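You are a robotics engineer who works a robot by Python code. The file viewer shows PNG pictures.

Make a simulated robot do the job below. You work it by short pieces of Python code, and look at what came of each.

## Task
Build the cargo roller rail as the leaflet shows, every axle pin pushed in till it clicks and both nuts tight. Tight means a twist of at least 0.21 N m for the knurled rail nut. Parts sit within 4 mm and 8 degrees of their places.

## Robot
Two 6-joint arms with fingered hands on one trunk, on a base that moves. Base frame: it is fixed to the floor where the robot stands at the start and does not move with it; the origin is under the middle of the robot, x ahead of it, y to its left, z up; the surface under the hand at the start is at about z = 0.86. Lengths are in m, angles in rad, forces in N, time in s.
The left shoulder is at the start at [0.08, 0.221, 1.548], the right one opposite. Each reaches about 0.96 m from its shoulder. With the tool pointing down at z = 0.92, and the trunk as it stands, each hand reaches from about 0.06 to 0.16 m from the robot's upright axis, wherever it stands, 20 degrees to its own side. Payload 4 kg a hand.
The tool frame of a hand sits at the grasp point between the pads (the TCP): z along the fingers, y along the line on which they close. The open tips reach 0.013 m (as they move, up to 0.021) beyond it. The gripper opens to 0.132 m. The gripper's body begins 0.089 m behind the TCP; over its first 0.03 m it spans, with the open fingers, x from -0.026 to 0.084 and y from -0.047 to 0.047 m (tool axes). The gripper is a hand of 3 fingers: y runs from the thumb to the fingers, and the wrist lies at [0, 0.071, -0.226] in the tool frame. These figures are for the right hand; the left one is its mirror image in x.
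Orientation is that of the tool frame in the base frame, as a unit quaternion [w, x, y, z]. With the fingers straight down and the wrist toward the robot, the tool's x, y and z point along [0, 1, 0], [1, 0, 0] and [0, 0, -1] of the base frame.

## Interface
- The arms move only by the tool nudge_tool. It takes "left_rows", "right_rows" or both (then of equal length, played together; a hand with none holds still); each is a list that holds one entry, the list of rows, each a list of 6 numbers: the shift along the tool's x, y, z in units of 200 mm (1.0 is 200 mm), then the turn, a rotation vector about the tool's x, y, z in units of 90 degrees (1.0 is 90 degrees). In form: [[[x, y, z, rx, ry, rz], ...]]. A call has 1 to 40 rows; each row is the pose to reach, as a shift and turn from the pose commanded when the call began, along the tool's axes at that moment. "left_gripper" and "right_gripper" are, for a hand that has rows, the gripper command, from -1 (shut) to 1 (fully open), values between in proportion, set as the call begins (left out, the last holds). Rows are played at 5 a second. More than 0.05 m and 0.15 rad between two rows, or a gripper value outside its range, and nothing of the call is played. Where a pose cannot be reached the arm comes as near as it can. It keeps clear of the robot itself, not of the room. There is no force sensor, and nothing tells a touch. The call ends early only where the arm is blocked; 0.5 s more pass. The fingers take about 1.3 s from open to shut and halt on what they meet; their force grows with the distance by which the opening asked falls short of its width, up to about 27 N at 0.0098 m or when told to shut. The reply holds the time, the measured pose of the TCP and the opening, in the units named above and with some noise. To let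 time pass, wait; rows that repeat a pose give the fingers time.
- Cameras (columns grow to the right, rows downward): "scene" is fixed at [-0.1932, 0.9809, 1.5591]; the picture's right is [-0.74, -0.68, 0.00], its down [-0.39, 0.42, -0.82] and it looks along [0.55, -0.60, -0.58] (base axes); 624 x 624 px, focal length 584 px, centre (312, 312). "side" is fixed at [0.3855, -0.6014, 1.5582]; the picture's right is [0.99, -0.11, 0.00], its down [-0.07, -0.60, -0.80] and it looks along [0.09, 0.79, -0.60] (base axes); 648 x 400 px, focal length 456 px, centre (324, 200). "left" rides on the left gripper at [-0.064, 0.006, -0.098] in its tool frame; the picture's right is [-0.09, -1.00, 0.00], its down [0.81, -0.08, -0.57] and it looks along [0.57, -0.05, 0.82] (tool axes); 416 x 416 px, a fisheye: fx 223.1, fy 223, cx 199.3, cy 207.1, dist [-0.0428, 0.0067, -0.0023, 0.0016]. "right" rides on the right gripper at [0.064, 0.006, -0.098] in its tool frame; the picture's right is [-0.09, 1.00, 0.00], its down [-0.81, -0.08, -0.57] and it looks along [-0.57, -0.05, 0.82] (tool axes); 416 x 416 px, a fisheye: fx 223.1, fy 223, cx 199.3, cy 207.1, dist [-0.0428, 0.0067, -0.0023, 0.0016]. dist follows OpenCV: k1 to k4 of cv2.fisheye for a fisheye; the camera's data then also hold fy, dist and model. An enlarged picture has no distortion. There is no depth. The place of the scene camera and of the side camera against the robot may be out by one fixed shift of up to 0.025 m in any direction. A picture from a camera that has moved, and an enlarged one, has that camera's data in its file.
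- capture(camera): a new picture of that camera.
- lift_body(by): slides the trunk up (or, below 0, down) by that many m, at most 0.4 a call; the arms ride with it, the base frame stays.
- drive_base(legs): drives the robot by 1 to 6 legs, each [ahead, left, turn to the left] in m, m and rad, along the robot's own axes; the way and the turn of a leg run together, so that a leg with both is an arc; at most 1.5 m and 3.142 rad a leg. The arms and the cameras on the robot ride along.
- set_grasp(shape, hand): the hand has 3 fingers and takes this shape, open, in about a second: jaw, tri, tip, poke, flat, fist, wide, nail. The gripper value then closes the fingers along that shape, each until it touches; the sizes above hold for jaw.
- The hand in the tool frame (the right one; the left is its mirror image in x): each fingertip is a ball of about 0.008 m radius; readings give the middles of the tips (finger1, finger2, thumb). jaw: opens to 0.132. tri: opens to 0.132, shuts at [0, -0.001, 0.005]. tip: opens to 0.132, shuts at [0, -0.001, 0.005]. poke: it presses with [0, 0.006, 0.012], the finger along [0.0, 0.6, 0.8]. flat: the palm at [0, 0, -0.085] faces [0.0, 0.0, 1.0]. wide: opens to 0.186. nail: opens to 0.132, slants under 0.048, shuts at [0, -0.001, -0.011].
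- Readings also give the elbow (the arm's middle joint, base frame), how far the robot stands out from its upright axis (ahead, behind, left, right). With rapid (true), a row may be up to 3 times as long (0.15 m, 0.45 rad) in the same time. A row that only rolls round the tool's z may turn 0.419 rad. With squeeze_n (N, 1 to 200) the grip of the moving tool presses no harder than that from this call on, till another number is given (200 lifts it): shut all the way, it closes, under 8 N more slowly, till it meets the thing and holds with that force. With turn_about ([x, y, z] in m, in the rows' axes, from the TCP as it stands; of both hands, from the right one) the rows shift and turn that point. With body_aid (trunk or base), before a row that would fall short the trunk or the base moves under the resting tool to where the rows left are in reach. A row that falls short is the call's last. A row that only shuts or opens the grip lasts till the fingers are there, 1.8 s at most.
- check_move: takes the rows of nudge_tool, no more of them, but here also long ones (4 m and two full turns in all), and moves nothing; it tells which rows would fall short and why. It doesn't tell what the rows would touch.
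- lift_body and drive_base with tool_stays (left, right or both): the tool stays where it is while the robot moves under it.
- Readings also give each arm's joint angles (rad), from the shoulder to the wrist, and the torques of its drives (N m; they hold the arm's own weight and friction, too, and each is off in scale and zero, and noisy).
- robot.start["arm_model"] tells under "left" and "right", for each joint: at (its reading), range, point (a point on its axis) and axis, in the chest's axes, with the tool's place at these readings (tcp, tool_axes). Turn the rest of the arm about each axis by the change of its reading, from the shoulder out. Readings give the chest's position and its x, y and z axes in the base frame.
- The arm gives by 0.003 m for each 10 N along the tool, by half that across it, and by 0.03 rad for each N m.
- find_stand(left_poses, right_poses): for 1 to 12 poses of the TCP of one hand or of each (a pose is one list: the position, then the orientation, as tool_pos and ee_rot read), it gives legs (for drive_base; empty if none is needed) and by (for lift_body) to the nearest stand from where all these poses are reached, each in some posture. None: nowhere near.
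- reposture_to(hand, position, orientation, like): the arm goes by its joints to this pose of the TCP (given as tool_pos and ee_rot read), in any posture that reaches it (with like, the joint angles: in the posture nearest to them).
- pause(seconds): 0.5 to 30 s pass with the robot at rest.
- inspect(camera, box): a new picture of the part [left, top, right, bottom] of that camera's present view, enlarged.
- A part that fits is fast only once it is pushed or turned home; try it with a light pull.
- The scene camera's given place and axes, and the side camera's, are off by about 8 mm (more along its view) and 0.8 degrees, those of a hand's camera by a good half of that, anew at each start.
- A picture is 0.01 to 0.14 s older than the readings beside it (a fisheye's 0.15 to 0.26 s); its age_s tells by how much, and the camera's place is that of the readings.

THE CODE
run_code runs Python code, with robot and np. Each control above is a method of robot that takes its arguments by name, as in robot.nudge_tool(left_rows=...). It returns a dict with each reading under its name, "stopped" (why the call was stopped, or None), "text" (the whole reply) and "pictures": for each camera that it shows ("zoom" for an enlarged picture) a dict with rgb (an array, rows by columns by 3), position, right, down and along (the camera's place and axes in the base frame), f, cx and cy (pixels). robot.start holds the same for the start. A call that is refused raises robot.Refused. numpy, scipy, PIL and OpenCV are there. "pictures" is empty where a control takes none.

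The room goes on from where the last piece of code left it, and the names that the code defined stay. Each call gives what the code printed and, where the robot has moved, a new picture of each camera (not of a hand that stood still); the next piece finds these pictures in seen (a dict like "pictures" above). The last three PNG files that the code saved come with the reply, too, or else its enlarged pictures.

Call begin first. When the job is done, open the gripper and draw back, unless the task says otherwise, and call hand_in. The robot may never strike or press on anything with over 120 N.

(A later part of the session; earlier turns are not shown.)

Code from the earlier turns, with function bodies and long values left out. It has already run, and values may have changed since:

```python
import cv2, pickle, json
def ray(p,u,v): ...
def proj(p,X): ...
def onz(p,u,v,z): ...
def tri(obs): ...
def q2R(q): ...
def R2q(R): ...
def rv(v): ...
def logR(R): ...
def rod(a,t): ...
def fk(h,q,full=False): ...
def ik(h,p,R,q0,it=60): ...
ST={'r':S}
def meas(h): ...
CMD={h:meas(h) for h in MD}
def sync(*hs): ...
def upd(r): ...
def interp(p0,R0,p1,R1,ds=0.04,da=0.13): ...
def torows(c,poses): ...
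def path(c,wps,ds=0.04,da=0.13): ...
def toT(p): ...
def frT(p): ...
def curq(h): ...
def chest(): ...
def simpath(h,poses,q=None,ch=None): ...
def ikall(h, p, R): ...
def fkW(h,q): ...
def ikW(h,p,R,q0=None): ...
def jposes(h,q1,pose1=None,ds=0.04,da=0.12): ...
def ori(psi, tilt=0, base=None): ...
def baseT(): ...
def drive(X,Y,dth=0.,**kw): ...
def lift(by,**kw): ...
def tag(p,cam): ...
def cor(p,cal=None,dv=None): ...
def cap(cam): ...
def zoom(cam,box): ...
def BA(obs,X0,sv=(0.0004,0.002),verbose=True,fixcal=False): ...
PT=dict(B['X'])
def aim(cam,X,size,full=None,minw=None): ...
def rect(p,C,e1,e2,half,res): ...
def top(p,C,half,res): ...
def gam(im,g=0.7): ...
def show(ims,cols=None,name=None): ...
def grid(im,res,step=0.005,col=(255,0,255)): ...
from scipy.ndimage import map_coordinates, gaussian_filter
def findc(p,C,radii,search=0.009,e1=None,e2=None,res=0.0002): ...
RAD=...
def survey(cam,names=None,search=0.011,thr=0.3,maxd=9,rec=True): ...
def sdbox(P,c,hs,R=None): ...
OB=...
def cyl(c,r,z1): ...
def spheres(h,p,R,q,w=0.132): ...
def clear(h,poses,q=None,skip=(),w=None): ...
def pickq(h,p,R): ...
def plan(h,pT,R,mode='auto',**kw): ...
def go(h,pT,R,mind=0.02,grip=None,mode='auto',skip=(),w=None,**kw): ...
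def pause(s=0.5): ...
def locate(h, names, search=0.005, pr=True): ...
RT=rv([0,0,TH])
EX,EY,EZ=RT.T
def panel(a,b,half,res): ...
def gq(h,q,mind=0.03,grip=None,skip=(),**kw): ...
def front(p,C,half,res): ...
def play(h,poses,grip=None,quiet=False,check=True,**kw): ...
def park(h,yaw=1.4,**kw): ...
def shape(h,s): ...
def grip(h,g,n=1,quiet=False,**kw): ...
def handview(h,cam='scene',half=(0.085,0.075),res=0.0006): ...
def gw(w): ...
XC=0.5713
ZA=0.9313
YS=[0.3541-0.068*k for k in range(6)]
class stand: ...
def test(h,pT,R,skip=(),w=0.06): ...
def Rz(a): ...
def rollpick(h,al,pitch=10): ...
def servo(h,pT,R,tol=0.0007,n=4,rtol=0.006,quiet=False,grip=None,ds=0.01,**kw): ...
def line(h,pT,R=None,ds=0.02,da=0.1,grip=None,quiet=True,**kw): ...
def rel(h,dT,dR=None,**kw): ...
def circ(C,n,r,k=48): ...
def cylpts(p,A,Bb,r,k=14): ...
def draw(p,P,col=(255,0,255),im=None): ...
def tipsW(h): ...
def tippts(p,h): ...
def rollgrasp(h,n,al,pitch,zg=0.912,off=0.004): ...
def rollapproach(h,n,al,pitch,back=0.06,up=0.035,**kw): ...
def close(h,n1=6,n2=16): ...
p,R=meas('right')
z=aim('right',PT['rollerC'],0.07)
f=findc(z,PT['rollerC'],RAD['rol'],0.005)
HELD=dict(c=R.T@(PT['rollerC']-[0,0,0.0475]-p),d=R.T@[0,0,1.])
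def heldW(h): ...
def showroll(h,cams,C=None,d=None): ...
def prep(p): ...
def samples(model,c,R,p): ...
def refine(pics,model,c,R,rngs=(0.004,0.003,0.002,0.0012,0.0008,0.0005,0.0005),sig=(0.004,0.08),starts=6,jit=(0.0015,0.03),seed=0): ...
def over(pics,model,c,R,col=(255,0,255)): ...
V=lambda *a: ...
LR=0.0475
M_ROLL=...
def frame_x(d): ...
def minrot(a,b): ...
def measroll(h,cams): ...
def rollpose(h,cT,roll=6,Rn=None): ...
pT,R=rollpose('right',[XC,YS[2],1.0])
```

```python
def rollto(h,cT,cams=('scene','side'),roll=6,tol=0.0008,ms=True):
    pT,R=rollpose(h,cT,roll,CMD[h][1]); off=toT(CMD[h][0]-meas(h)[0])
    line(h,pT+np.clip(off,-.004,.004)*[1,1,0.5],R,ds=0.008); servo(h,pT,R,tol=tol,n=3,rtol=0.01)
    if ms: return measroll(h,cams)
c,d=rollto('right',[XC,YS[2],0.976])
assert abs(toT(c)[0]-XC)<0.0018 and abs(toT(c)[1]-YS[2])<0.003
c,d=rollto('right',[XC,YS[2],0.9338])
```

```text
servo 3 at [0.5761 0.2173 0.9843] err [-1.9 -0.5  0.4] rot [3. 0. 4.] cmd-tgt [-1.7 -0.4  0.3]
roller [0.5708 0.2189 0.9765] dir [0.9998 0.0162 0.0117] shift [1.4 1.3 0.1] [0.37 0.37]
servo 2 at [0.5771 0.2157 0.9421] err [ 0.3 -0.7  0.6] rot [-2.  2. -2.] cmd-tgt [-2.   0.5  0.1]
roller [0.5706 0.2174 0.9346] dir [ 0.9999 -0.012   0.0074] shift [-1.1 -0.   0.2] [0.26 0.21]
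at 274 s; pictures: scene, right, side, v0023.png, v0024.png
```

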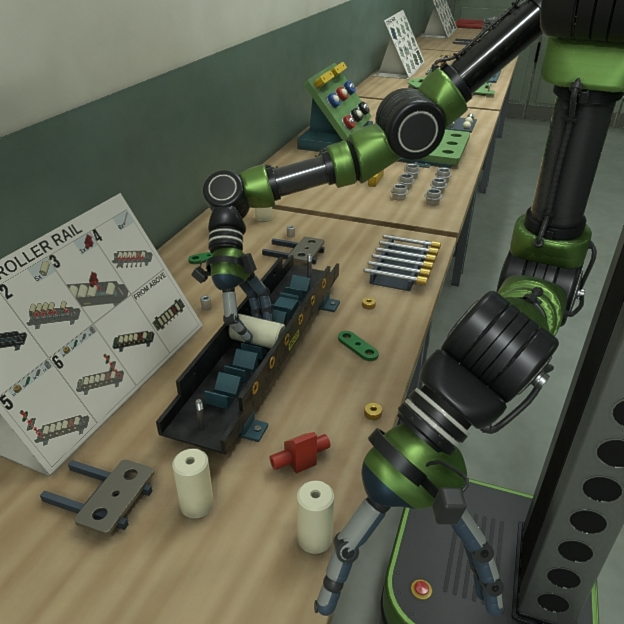

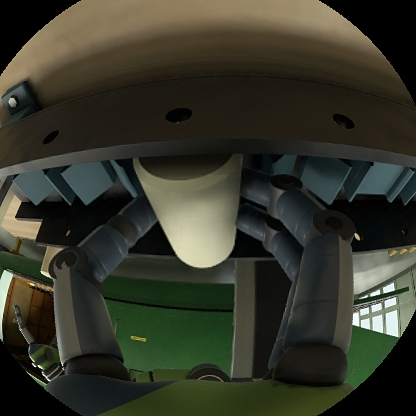

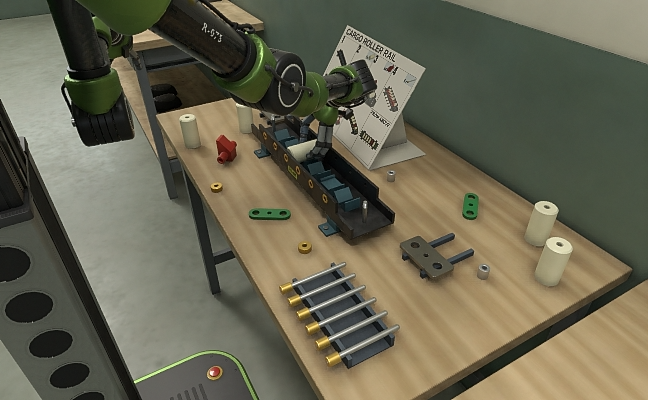

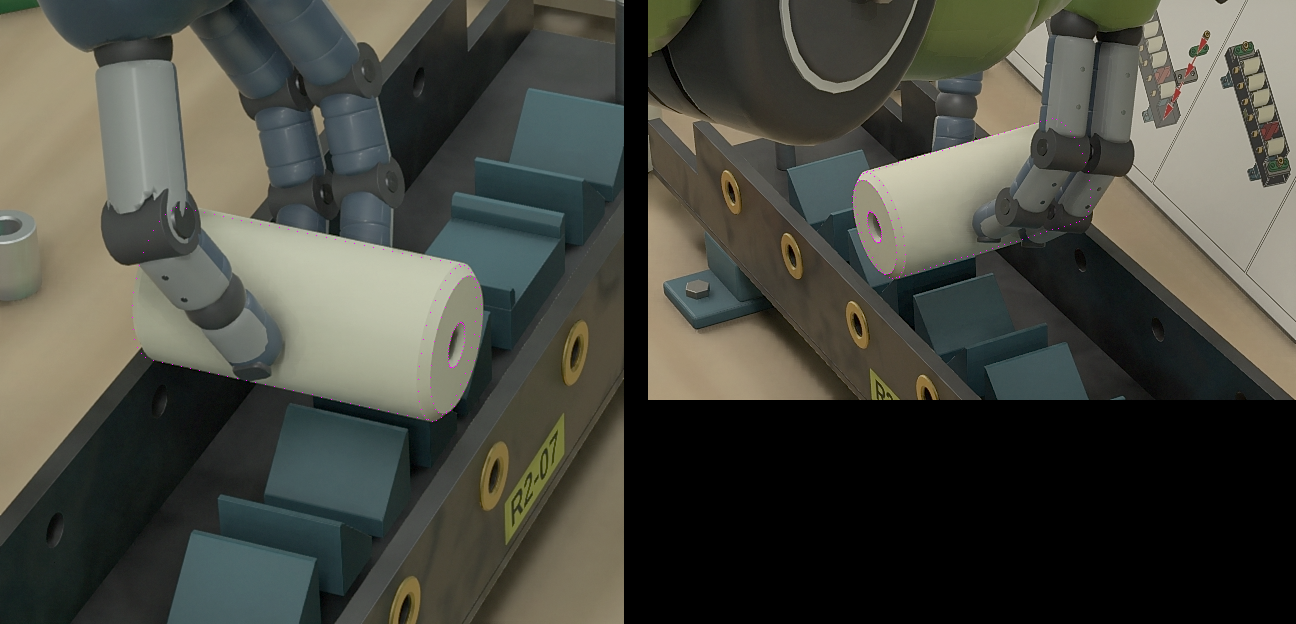

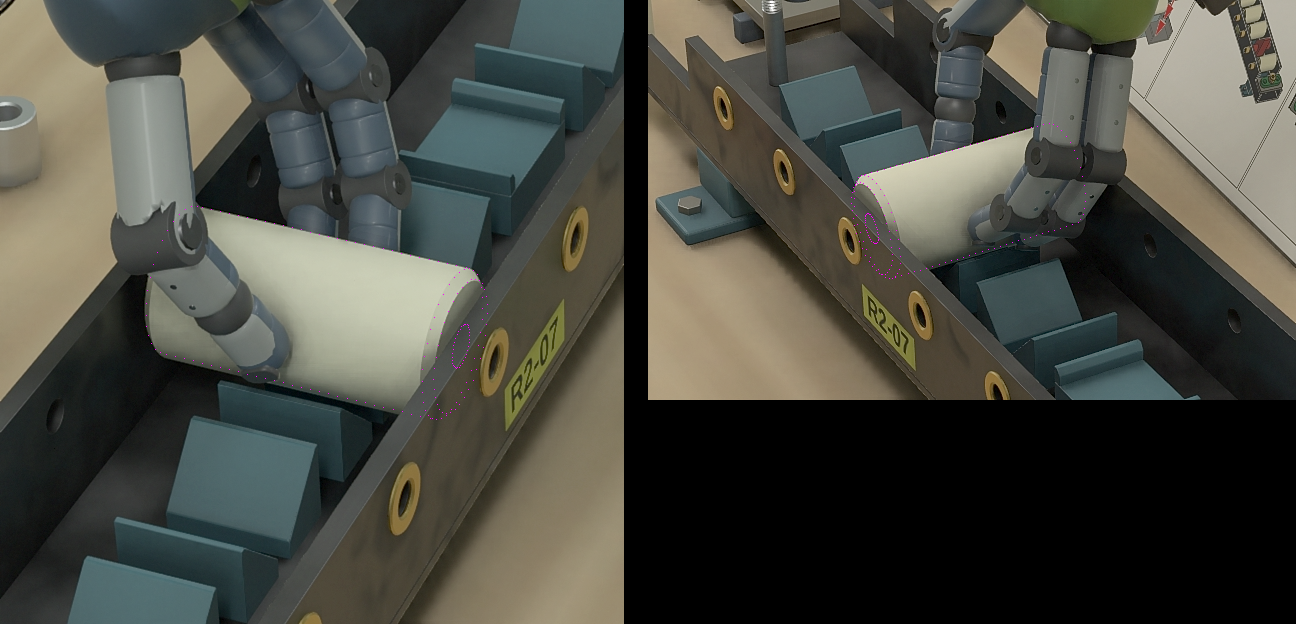

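```python
def release(h,w=0.052,up=0.07,down=0.0025):
    if down: rel(h,[0,0,-down],ds=0.002); pause()
    grip(h,gw(w),2,squeeze_n=8); pause()
    rel(h,[0,0,0.03],ds=0.008); rel(h,[0,0,up-0.03])
def checkslot(k,cams=('scene','side')):
    C=frT([XC,YS[k],ZA]); zz=[aim(cam,C,0.13) for cam in cams]; c,R,sc=refine(zz,M_ROLL,C,RT,starts=6)
    print('slot',k+1,'off mm',(RT.T@(c-C)*1000).round(1),'dir',RT.T@R[:,0],sc); return over(zz,M_ROLL,c,R)
release('right'); go('right',[0.56,0.0,1.08],ori(-90,10),mind=0.03); pause(); show(checkslot(2))
```

```text
w 0.0511 [[0.012, 0.0332, 0.0046], [-0.0118, 0.033, 0.0053], [0.0003, -0.034, 0.004]]
right at [ 0.5616 -0.0035  1.0801] err mm [ 1.6 -3.5  0.1] rot [0.    0.001 0.004] w 0.0517
slot 3 off mm [-1.5 -0.1 -0.6] dir [ 1.     -0.0007  0.0021] [0.27 0.17]
at 281 s; pictures: scene, right, side, v0025.png
```

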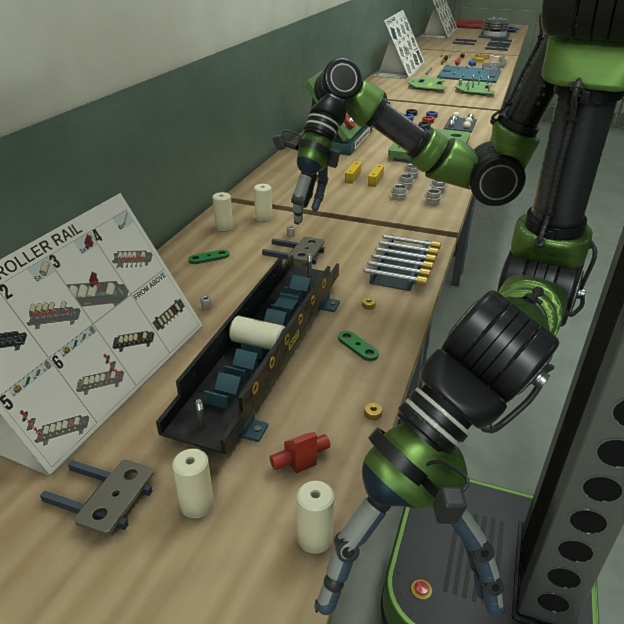

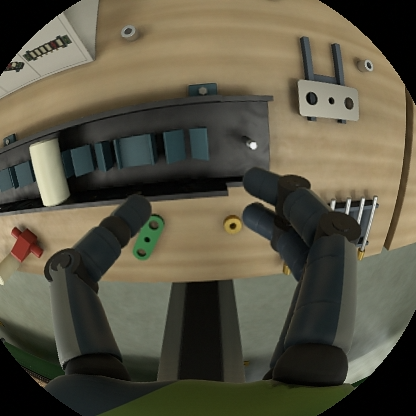

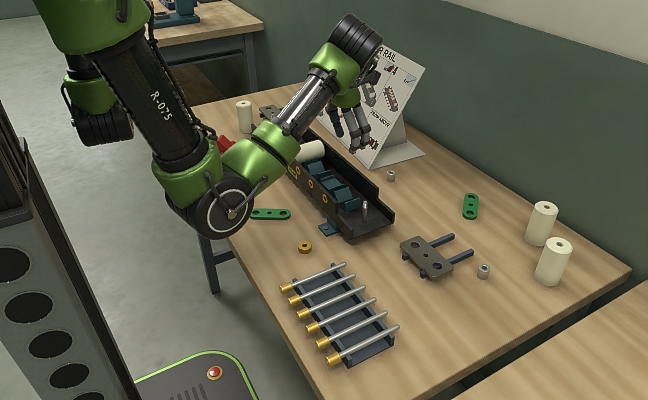

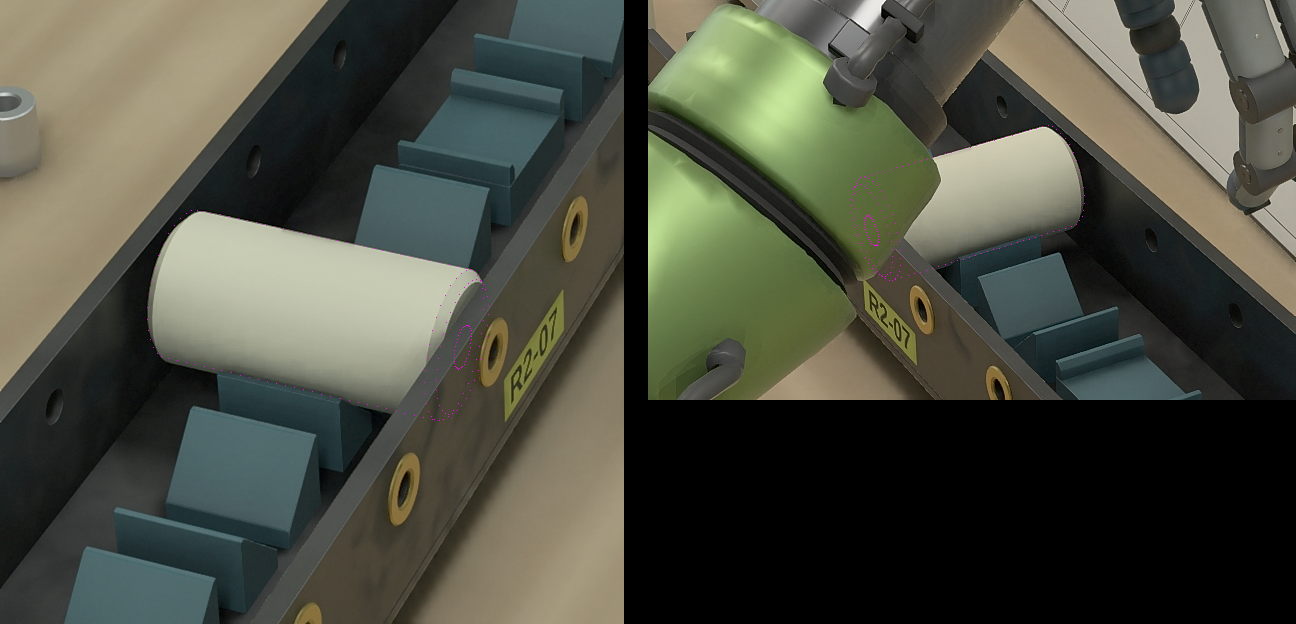

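```python
OB['rail']=lambda P:np.minimum(sdbox(P,[XC,0.184,0.91],[0.0595,0.215,0.045]),np.minimum(sdbox(P,[XC,0.184,0.89],[0.058,0.28,0.03]),sdbox(P,[XC,0.184,0.91],[0.005,0.25,0.04])))
def trunk(z,**kw):
    by=z-ST['r']['chest position'][2]
    if abs(by)>0.005: return lift(by,**kw)
go('right',[0.68,-0.30,1.13],ori(-95,55)); trunk(1.42)
g,Rp,aT=rollapproach('right','rollerE',-10,17)
```

```text
right at [ 0.6836 -0.3037  1.1309] err mm [ 3.6 -3.7  0.9] rot [-0.    -0.003 -0.002] w 0.0517
chest [0.0317, 0.0647, 1.4209] None
right at [ 0.7486 -0.3531  0.9468] err mm [ 0.7 -0.7 -1.5] rot [0.003 0.01  0.003] w 0.0734
{'d': (0.028, 'sp2', 6, 15), 'e': 0.0, 'marg': 0.93, 'jump': 0.07, 'q': array([ 0.45,  0.39,  0.96,  1.44, -0.97,  0.09])}
servo 4 at [ 0.8071 -0.3623  0.9114] err [ 0.1  0.5 -1.9] rot [-4.  2. -5.] cmd-tgt [-0.2 -1.4  1.2]
seen offset 0.7500508427619934 [-1.5  0.2  0. ]
at 294 s; pictures: scene, right, left, side, v0026.png
```

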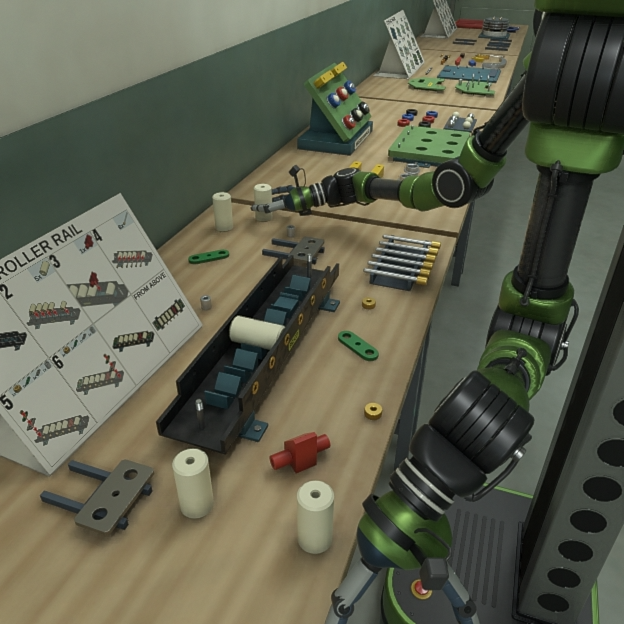

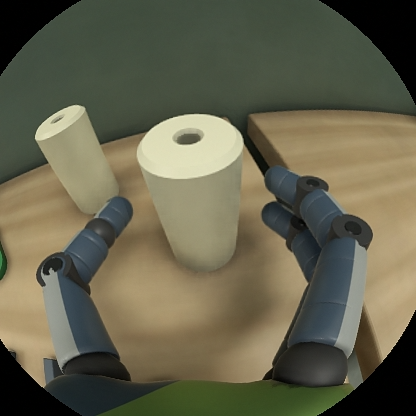

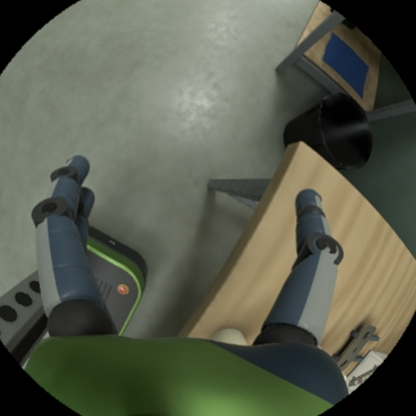

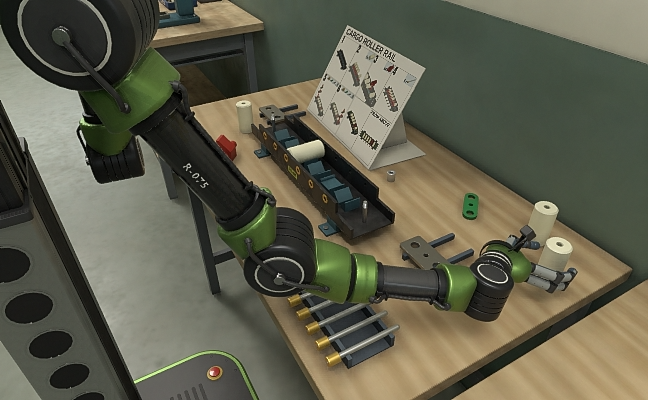

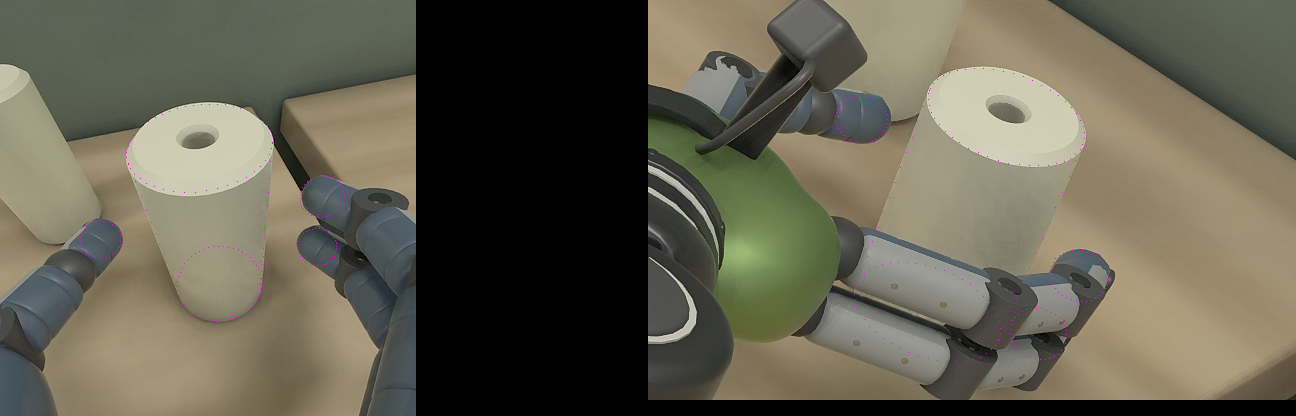

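```python
def rollpickup(h,n):
    close(h); pause(); p,R=meas(h)
    assert 0.039<ST['r'][h+'_grip_width']<0.047
    HELD.update(c=R.T@(PT[n]-[0,0,0.0475]-p),d=R.T@[0,0,1.]); del OB[n]
    rel(h,[0,0,0.02],ds=0.007); rel(h,[0,0,0.10]); pause(); assert ST['r'][h+'_grip_width']>0.038
rollpickup('right','rollerE'); trunk(1.52)
go('right',[0.58,-0.15,1.09],ori(-90,20),mind=0.05)
pT,R=rollpose('right',[XC,YS[3]-0.001,1.0],8)
go('right',pT+[0,0,0.03],R,mind=0.04); line('right',pT,R); pause(); measroll('right',['scene','side'])
c,d=rollto('right',[XC,YS[3]-0.001,0.976],roll=8)
```

```text
w 0.043 [[0.0122, 0.0303, 0.0057], [-0.0114, 0.0287, 0.0049], [0.0003, -0.029, 0.0041]]
w 0.0412 [[0.0117, 0.0291, 0.0054], [-0.0117, 0.0284, 0.0043], [0.0003, -0.029, 0.0041]]
chest [0.031, 0.0646, 1.5204] None
right at [ 0.5766 -0.1494  1.0906] err mm [-3.4  0.6  0.6] rot [ 0.001 -0.008 -0.005] w 0.0411
right at [0.5768 0.1481 1.0387] err mm [ 0.7 -0.4  0.3] rot [ 0.004 -0.006  0.009] w 0.0412
roller [0.5689 0.1502 1.0006] dir [0.999  0.0037 0.0439] shift [-0.7  0.8 -0.2] [0.4  0.26]
servo 3 at [0.5761 0.1474 0.9859] err [-1.1 -0.4  1.5] rot [3. 6. 3.] cmd-tgt [ 1.8  0.7 -0.8]
roller [0.5717 0.1503 0.9752] dir [0.9997 0.0195 0.0158] shift [ 1.5  1.6 -2.3] [0.37 0.39]
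at 314 s; pictures: scene, right, left, side, v0027.png, v0028.png
```

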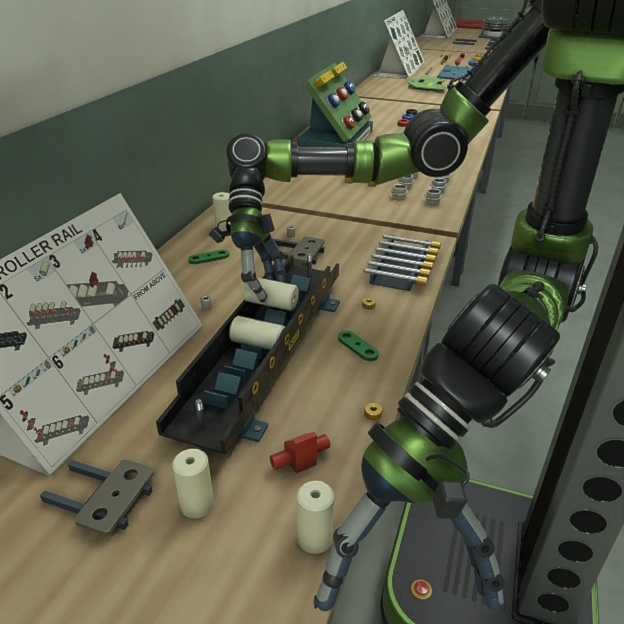

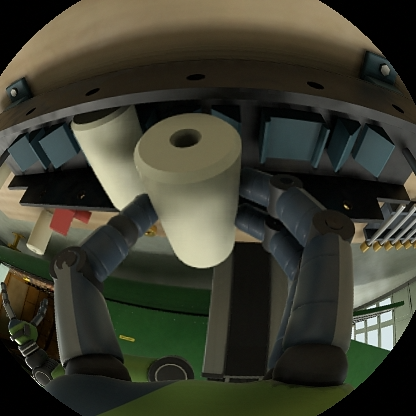

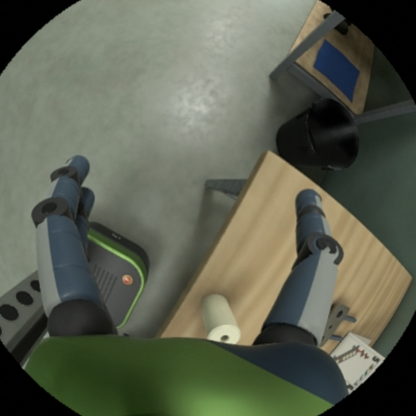

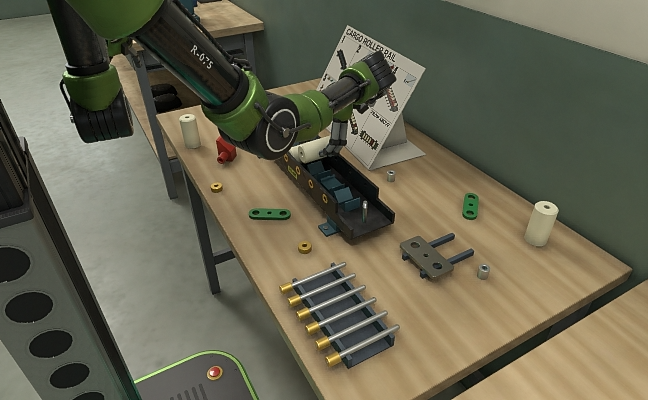

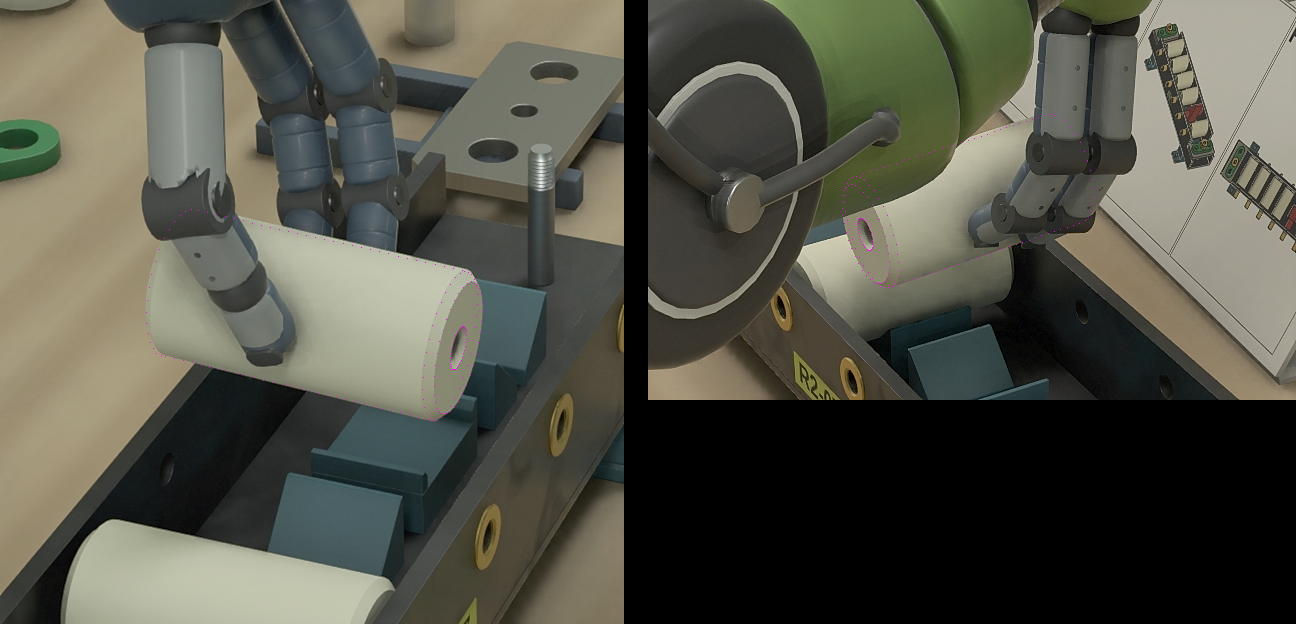

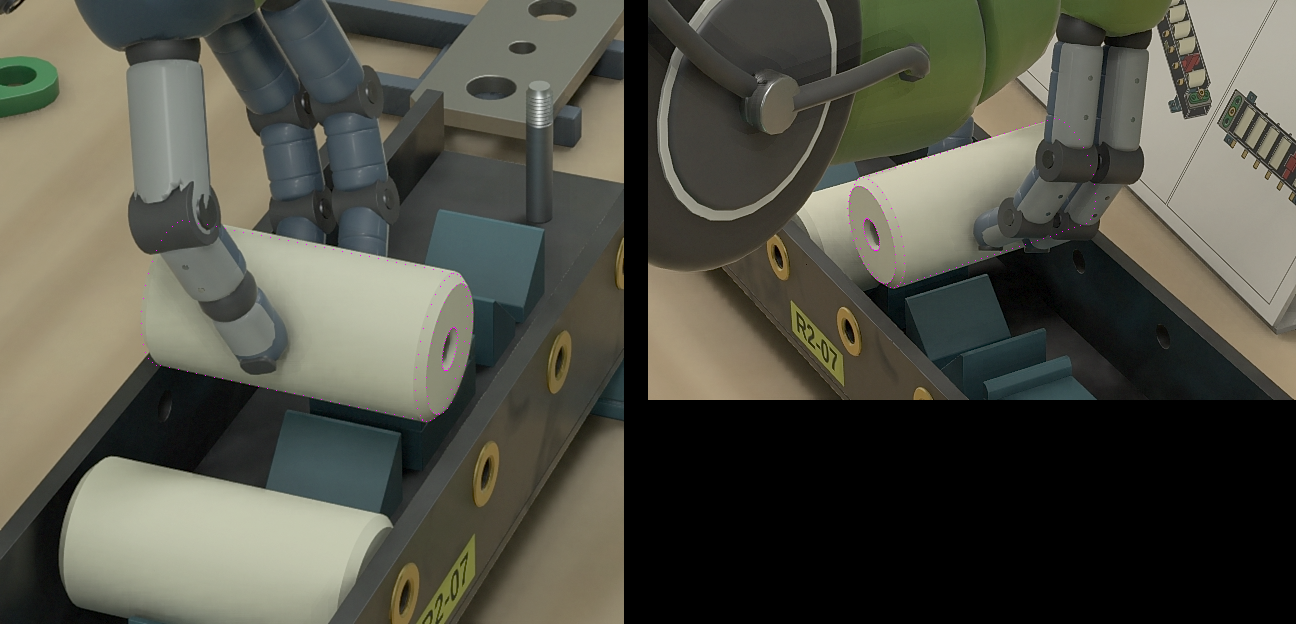

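```python
c,d=rollto('right',[XC,YS[3]-0.001,0.9345],roll=8)
assert abs(toT(c)[1]-YS[3])<0.003 and toT(c)[2]<0.937
release('right',w=0.050,down=max(0.0005,toT(c)[2]-0.9322))
go('right',[0.60,-0.1,1.09],ori(-90,20),mind=0.03)
go('right',[0.72,-0.27,1.13],ori(-95,55)); pause(); show(checkslot(3)); checkslot(2); trunk(1.39)
g,Rp,aT=rollapproach('right','rollerD',-15,17)
```

```text
servo 3 at [0.5758 0.1462 0.9464] err [0.  0.1 1.3] rot [-4. -1.  1.] cmd-tgt [ 0.8 -0.3 -1.6]
roller [0.5696 0.148  0.937 ] dir [ 0.9999 -0.0103  0.006 ] shift [-1.7 -1.1  1.2] [0.25 0.21]
w 0.0488 [[0.0115, 0.0317, 0.0051], [-0.0117, 0.031, 0.0049], [-0.0004, -0.0337, 0.0034]]
right at [ 0.5999 -0.1028  1.0928] err mm [-0.1 -2.8  2.8] rot [ 0.004 -0.005  0.004] w 0.0486
right at [ 0.7215 -0.2717  1.1328] err mm [ 1.5 -1.7  2.8] rot [ 0.003 -0.004  0.   ] w 0.0486
slot 4 off mm [-1.4 -0.1 -0.6] dir [ 1.     -0.0013  0.0017] [0.25 0.24]
slot 3 off mm [-1.5 -0.1 -0.6] dir [ 1.     -0.0002  0.0019] [0.27 0.23]
chest [0.0316, 0.0657, 1.3925] None
right at [ 0.8228 -0.2535  0.9497] err mm [-2.1  1.5  1.4] rot [-0.007  0.003  0.005] w 0.0755
{'d': (0.024, 'plate2', 4, 15), 'e': 0.0, 'marg': 0.87, 'jump': 0.07, 'q': array([ 0.21,  0.48,  0.9 ,  1.44, -0.65,  0.19])}
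servo 1 at [ 0.8837 -0.27    0.9138] err [1.  0.6 0.5] rot [-1. -2.  2.] cmd-tgt [ 0.9 -1.7 -0.8]
seen offset 0.7390124201774597 [-2.1  0.7  0. ]
at 337 s; pictures: scene, right, left, side, v0029.png, v0030.png, v0031.png
```

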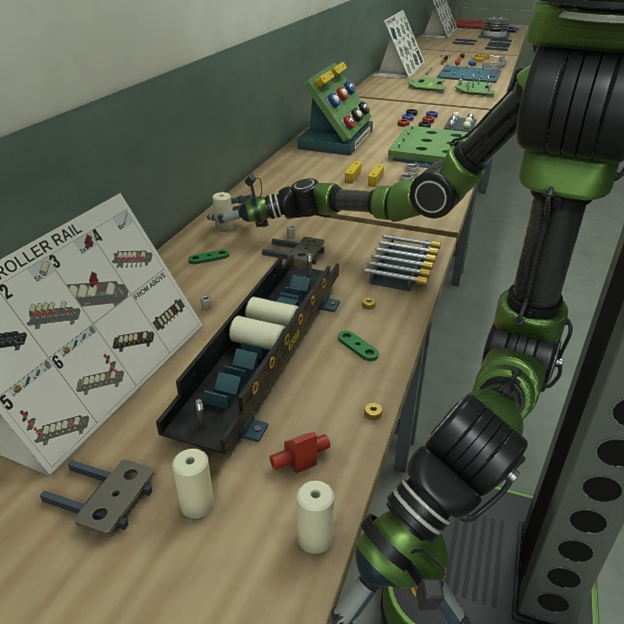

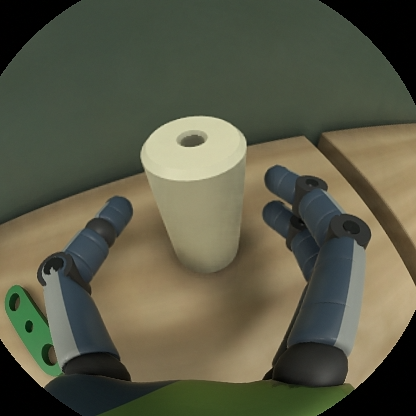

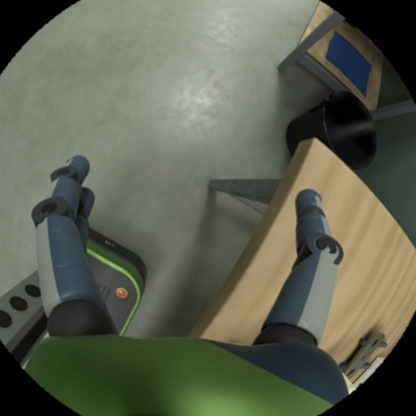

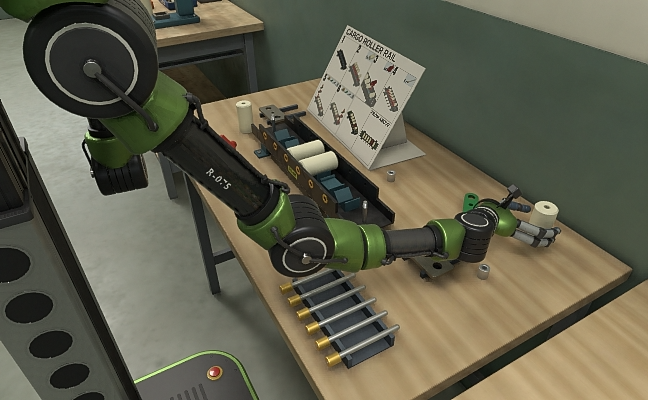

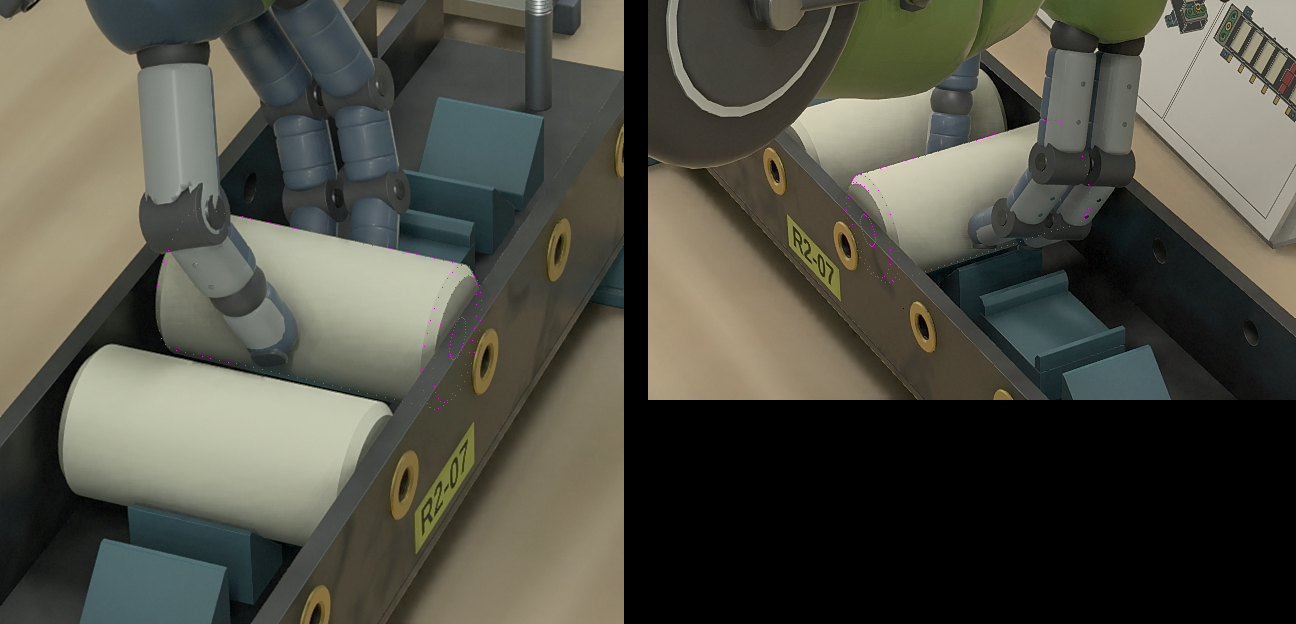

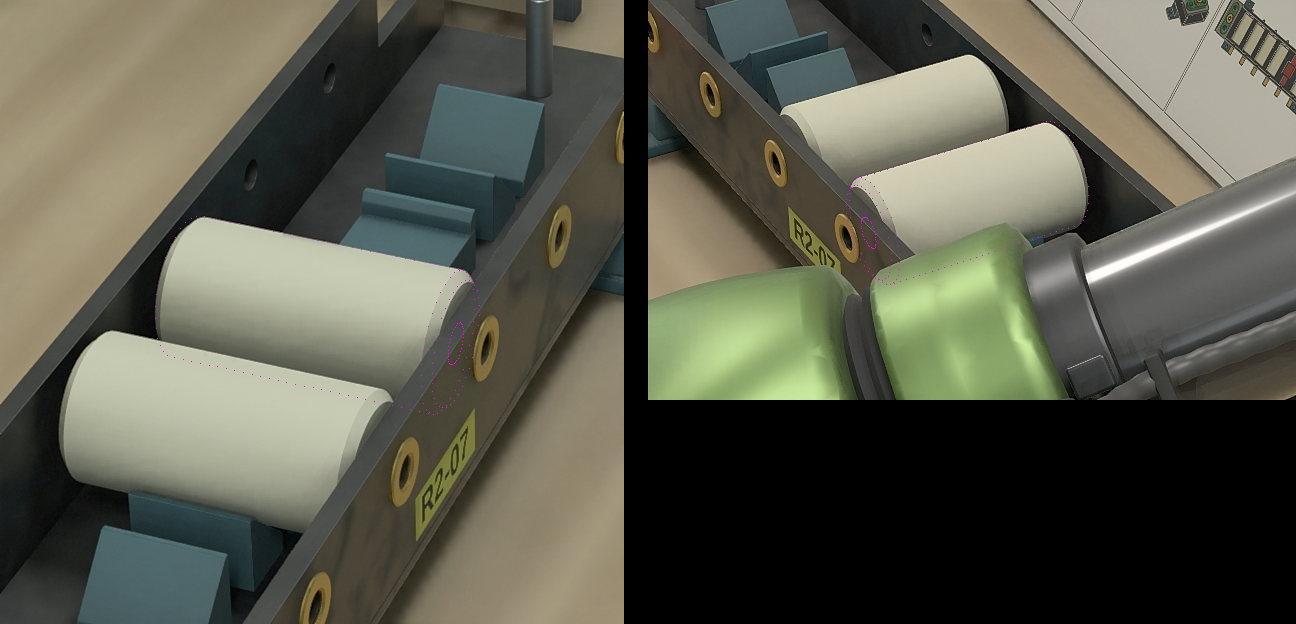

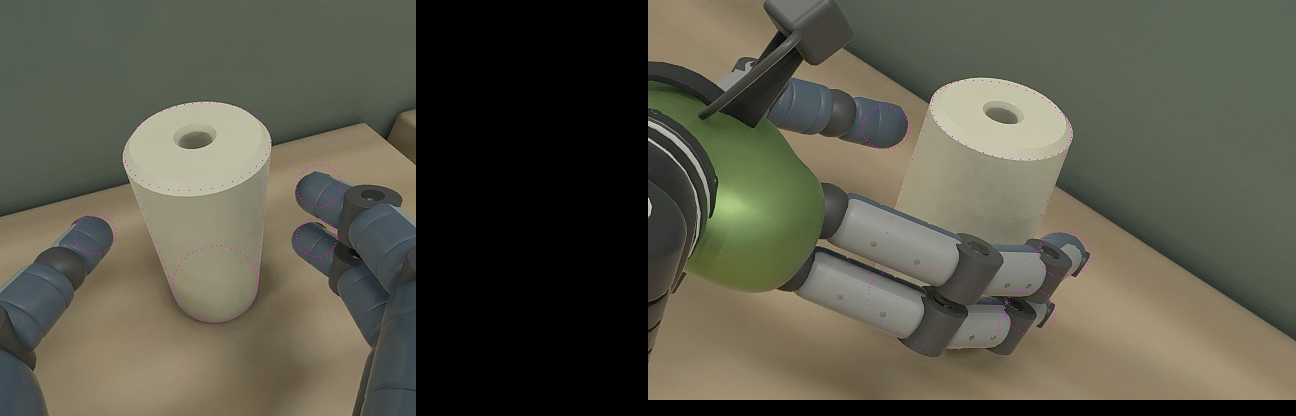

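```python
rollpickup('right','rollerD'); trunk(1.55)
go('right',[0.62,-0.15,1.09],ori(-90,20),mind=0.05)
pT,R=rollpose('right',[XC+0.0007,YS[5],1.0],3)
go('right',pT+[0,0,0.02],R,mind=0.04); line('right',pT,R); pause(); measroll('right',['scene','side'])
c,d=rollto('right',[XC+0.0007,YS[5],0.976],roll=3)
assert abs(toT(c)[0]-XC)<0.0022 and abs(toT(c)[1]-YS[5])<0.003
c,d=rollto('right',[XC+0.0007,YS[5],0.9345],roll=3)
assert abs(toT(c)[1]-YS[5])<0.003 and toT(c)[2]<0.9375
release('right',w=0.054,down=max(0.0005,toT(c)[2]-0.9322))
go('right',[0.52,-0.2,1.12],ori(-110,20),mind=0.03); pause(); show(checkslot(5))
```

```text
w 0.0426 [[0.0115, 0.0298, 0.0051], [-0.0112, 0.0296, 0.005], [0.0008, -0.0299, 0.0041]]
w 0.0412 [[0.0121, 0.0287, 0.0045], [-0.012, 0.0294, 0.0055], [0.0002, -0.0282, 0.0044]]
chest [0.0315, 0.0659, 1.5492] None
right at [ 0.6177 -0.1447  1.0942] err mm [-2.3  5.3  4.2] rot [ 0.003 -0.    -0.007] w 0.042
right at [0.58   0.0169 1.0308] err mm [1.2 3.3 2.5] rot [ 0.001 -0.    -0.01 ] w 0.042
roller [0.5733 0.0166 1.0006] dir [ 0.9997 -0.0107  0.0222] shift [ 0.7  0.2 -0.5] [0.35 0.37]
servo 3 at [0.5798 0.0142 0.9839] err [ 1.5  0.7 -0.7] rot [-3. -5.  1.] cmd-tgt [ 0.6 -3.3 -2.4]
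roller [0.5731 0.0131 0.9757] dir [1.     0.0002 0.0054] shift [-0.5 -1.7  0.4] [0.39 0.39]
servo 3 at [0.5794 0.0146 0.9443] err [ 0.7 -0.5  1.6] rot [-5. -1.  0.] cmd-tgt [-0.3 -3.7 -1.9]
roller [0.572  0.0147 0.9353] dir [0.9999 0.0008 0.0154] shift [-0.7  1.1 -0.8] [0.21 0.24]
w 0.054 [[0.0123, 0.0349, 0.0056], [-0.0127, 0.0346, 0.005], [0.0, -0.0361, 0.0031]]
right at [ 0.5212 -0.1981  1.1217] err mm [1.2 1.9 1.7] rot [ 0.009 -0.002 -0.007] w 0.0541
slot 6 off mm [ 0.7 -0.  -0.7] dir [1.     0.0005 0.0013] [0.26 0.28]
at 373 s; pictures: scene, right, left, side, v0033.png, v0034.png, v0035.png
```

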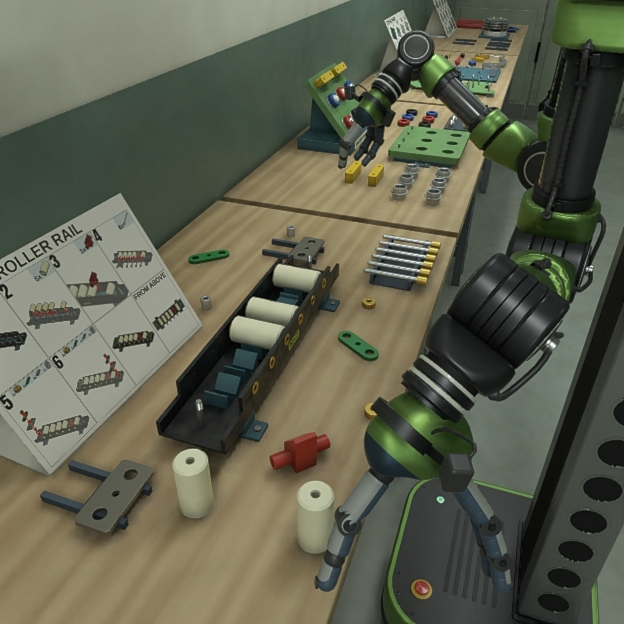

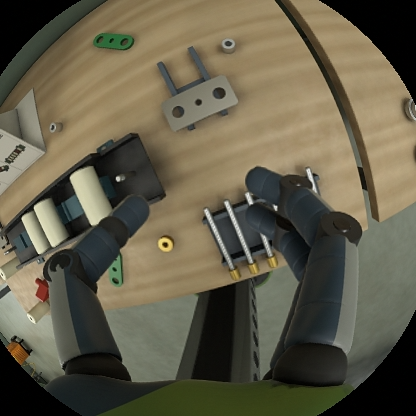

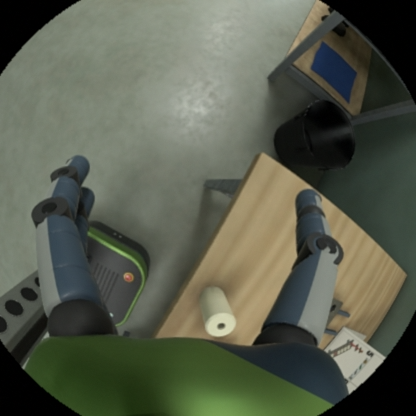

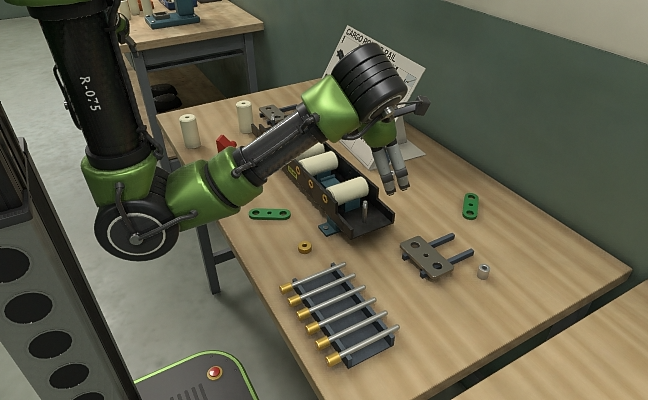

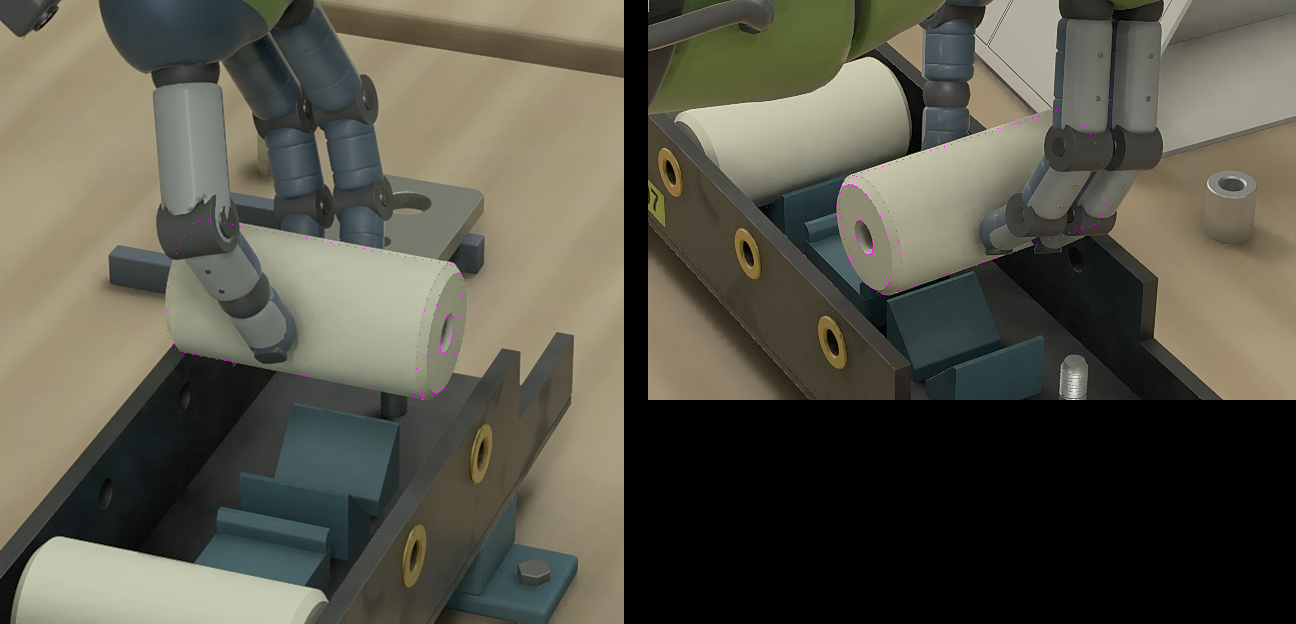

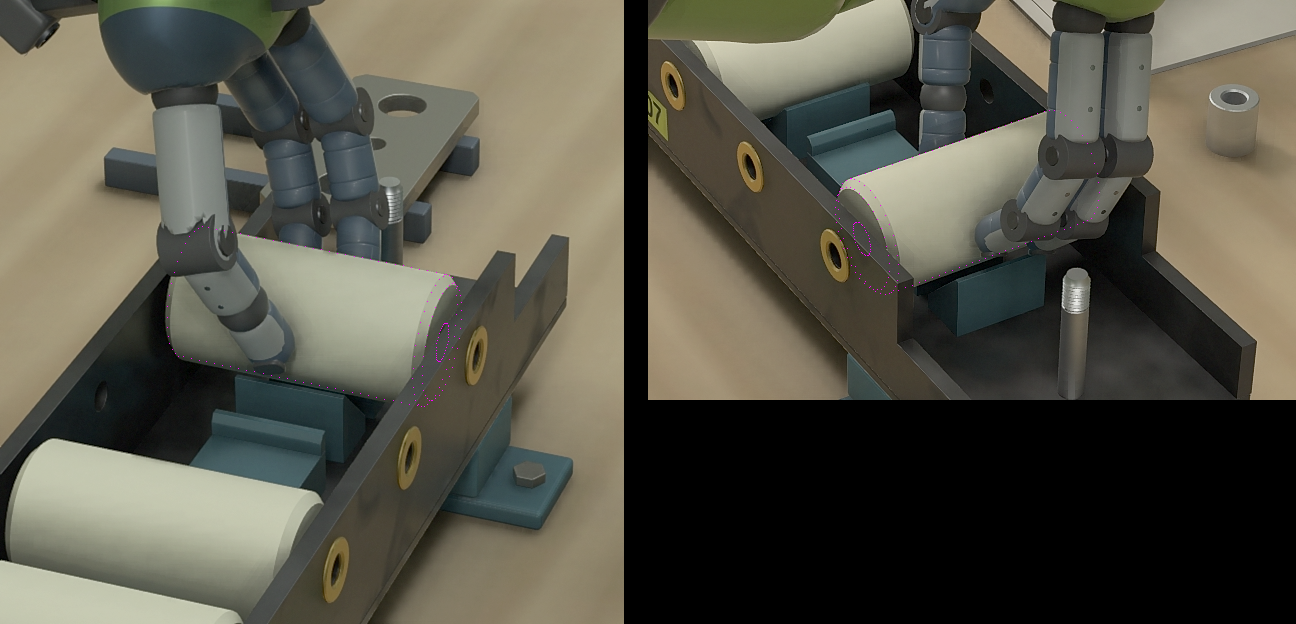

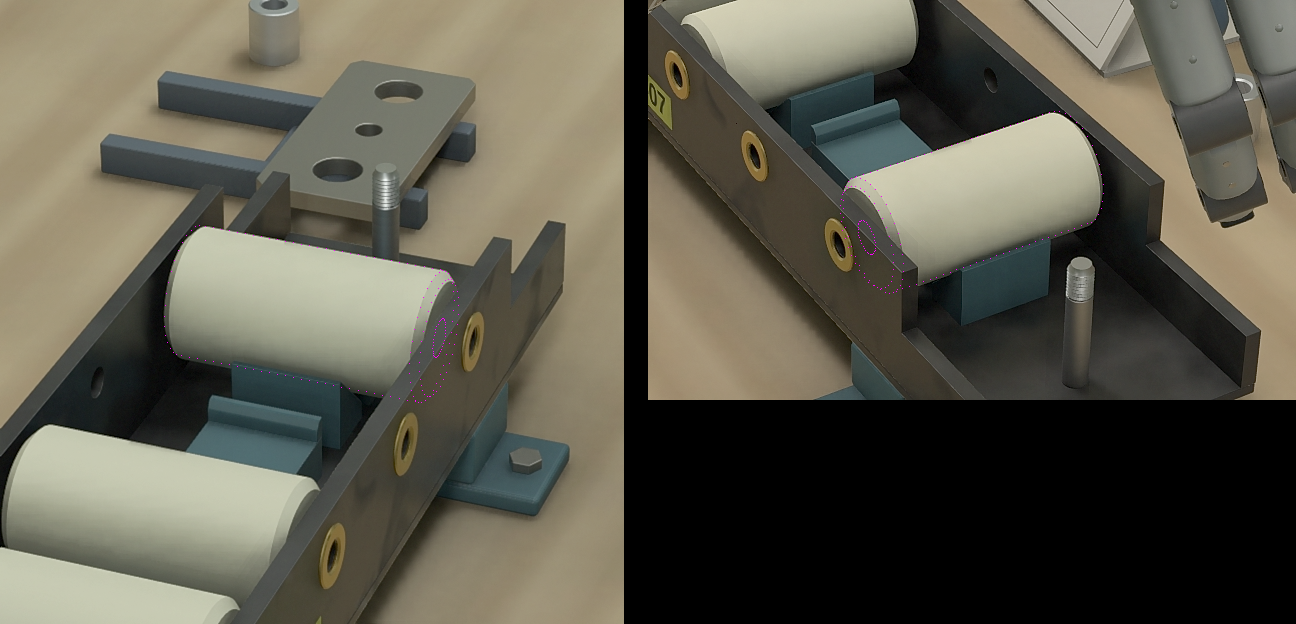

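```python
park('right'); drive(-0.02,0.16)
print(plan('left',[0.27,0.50,1.12],Rz(30)@ori(90,60))[1])
go('left',[0.27,0.50,1.12],Rz(30)@ori(90,60)); trunk(1.46)
g,Rp,aT=rollapproach('left','rollerA',30,12,back=0.055)
```

```text
right at [ 0.198  -0.6006  1.0958] err mm [-5.7  5.8 -4.2] rot [ 0.003 -0.001 -0.004] w 0.0541
base [-0.02    0.1646 -0.0043] None
{'d': (0.021, 'other', 10), 'e': 0.0, 'marg': 0.14, 'jump': 0.17, 'q': array([ 1.43, -0.88,  2.42,  1.17, -1.66,  0.29])}
left at [0.2695 0.4999 1.1201] err mm [-0.5 -0.1  0.1] rot [ 0.007 -0.005  0.002] w 0.1319
chest [-0.082, 0.1434, 1.4605] None
left at [0.291  0.5018 0.9461] err mm [-1.9  0.6 -1.8] rot [-0.004 -0.002 -0.001] w 0.0761
{'d': (0.033, 'table', 6, 0), 'e': 0.0, 'marg': 0.41, 'jump': 0.07, 'q': array([ 1.03, -0.62,  1.77,  1.56, -1.18, -0.25])}
CHECK: left hand would fall short: row 5, 6, 7 (row 5: the arm would meet the robot's body; short by 0.005 m and 0.0 rad; the last pose is in reach with the trunk moved by 0.1 m; with body_aid the robot looks for a place from which the rows are in reach)
left fingertips at the last pose, as now bent (base frame): [[0.071, 0.653, 0.922], [0.068, 0.649, 0.899], [0.142, 0.596, 0.911]]
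Traceback (most recent call last):
  File "code50", line 5, in <module>
    g,Rp,aT=rollapproach('left','rollerA',30,12,back=0.055)
            ~~~~~~~~~~~~^^^^^^^^^^^^^^^^^^^^^^^^^^^^^^^^^^^
  File "code41", line 22, in rollapproach
    play(h,ps_,quiet=True); servo(h,g,R,tol=0.001)
    ~~~~^^^^^^^^^^^^^^^^^^
  File "code31", line 12, in play
    if 'every row is in reach' not in t: print('CHECK:',t); raise RuntimeError('reach')
                                                            ^^^^^^^^^^^^^^^^^^^^^^^^^^^
RuntimeError: reach
at 385 s; pictures: scene, right, left, side
```

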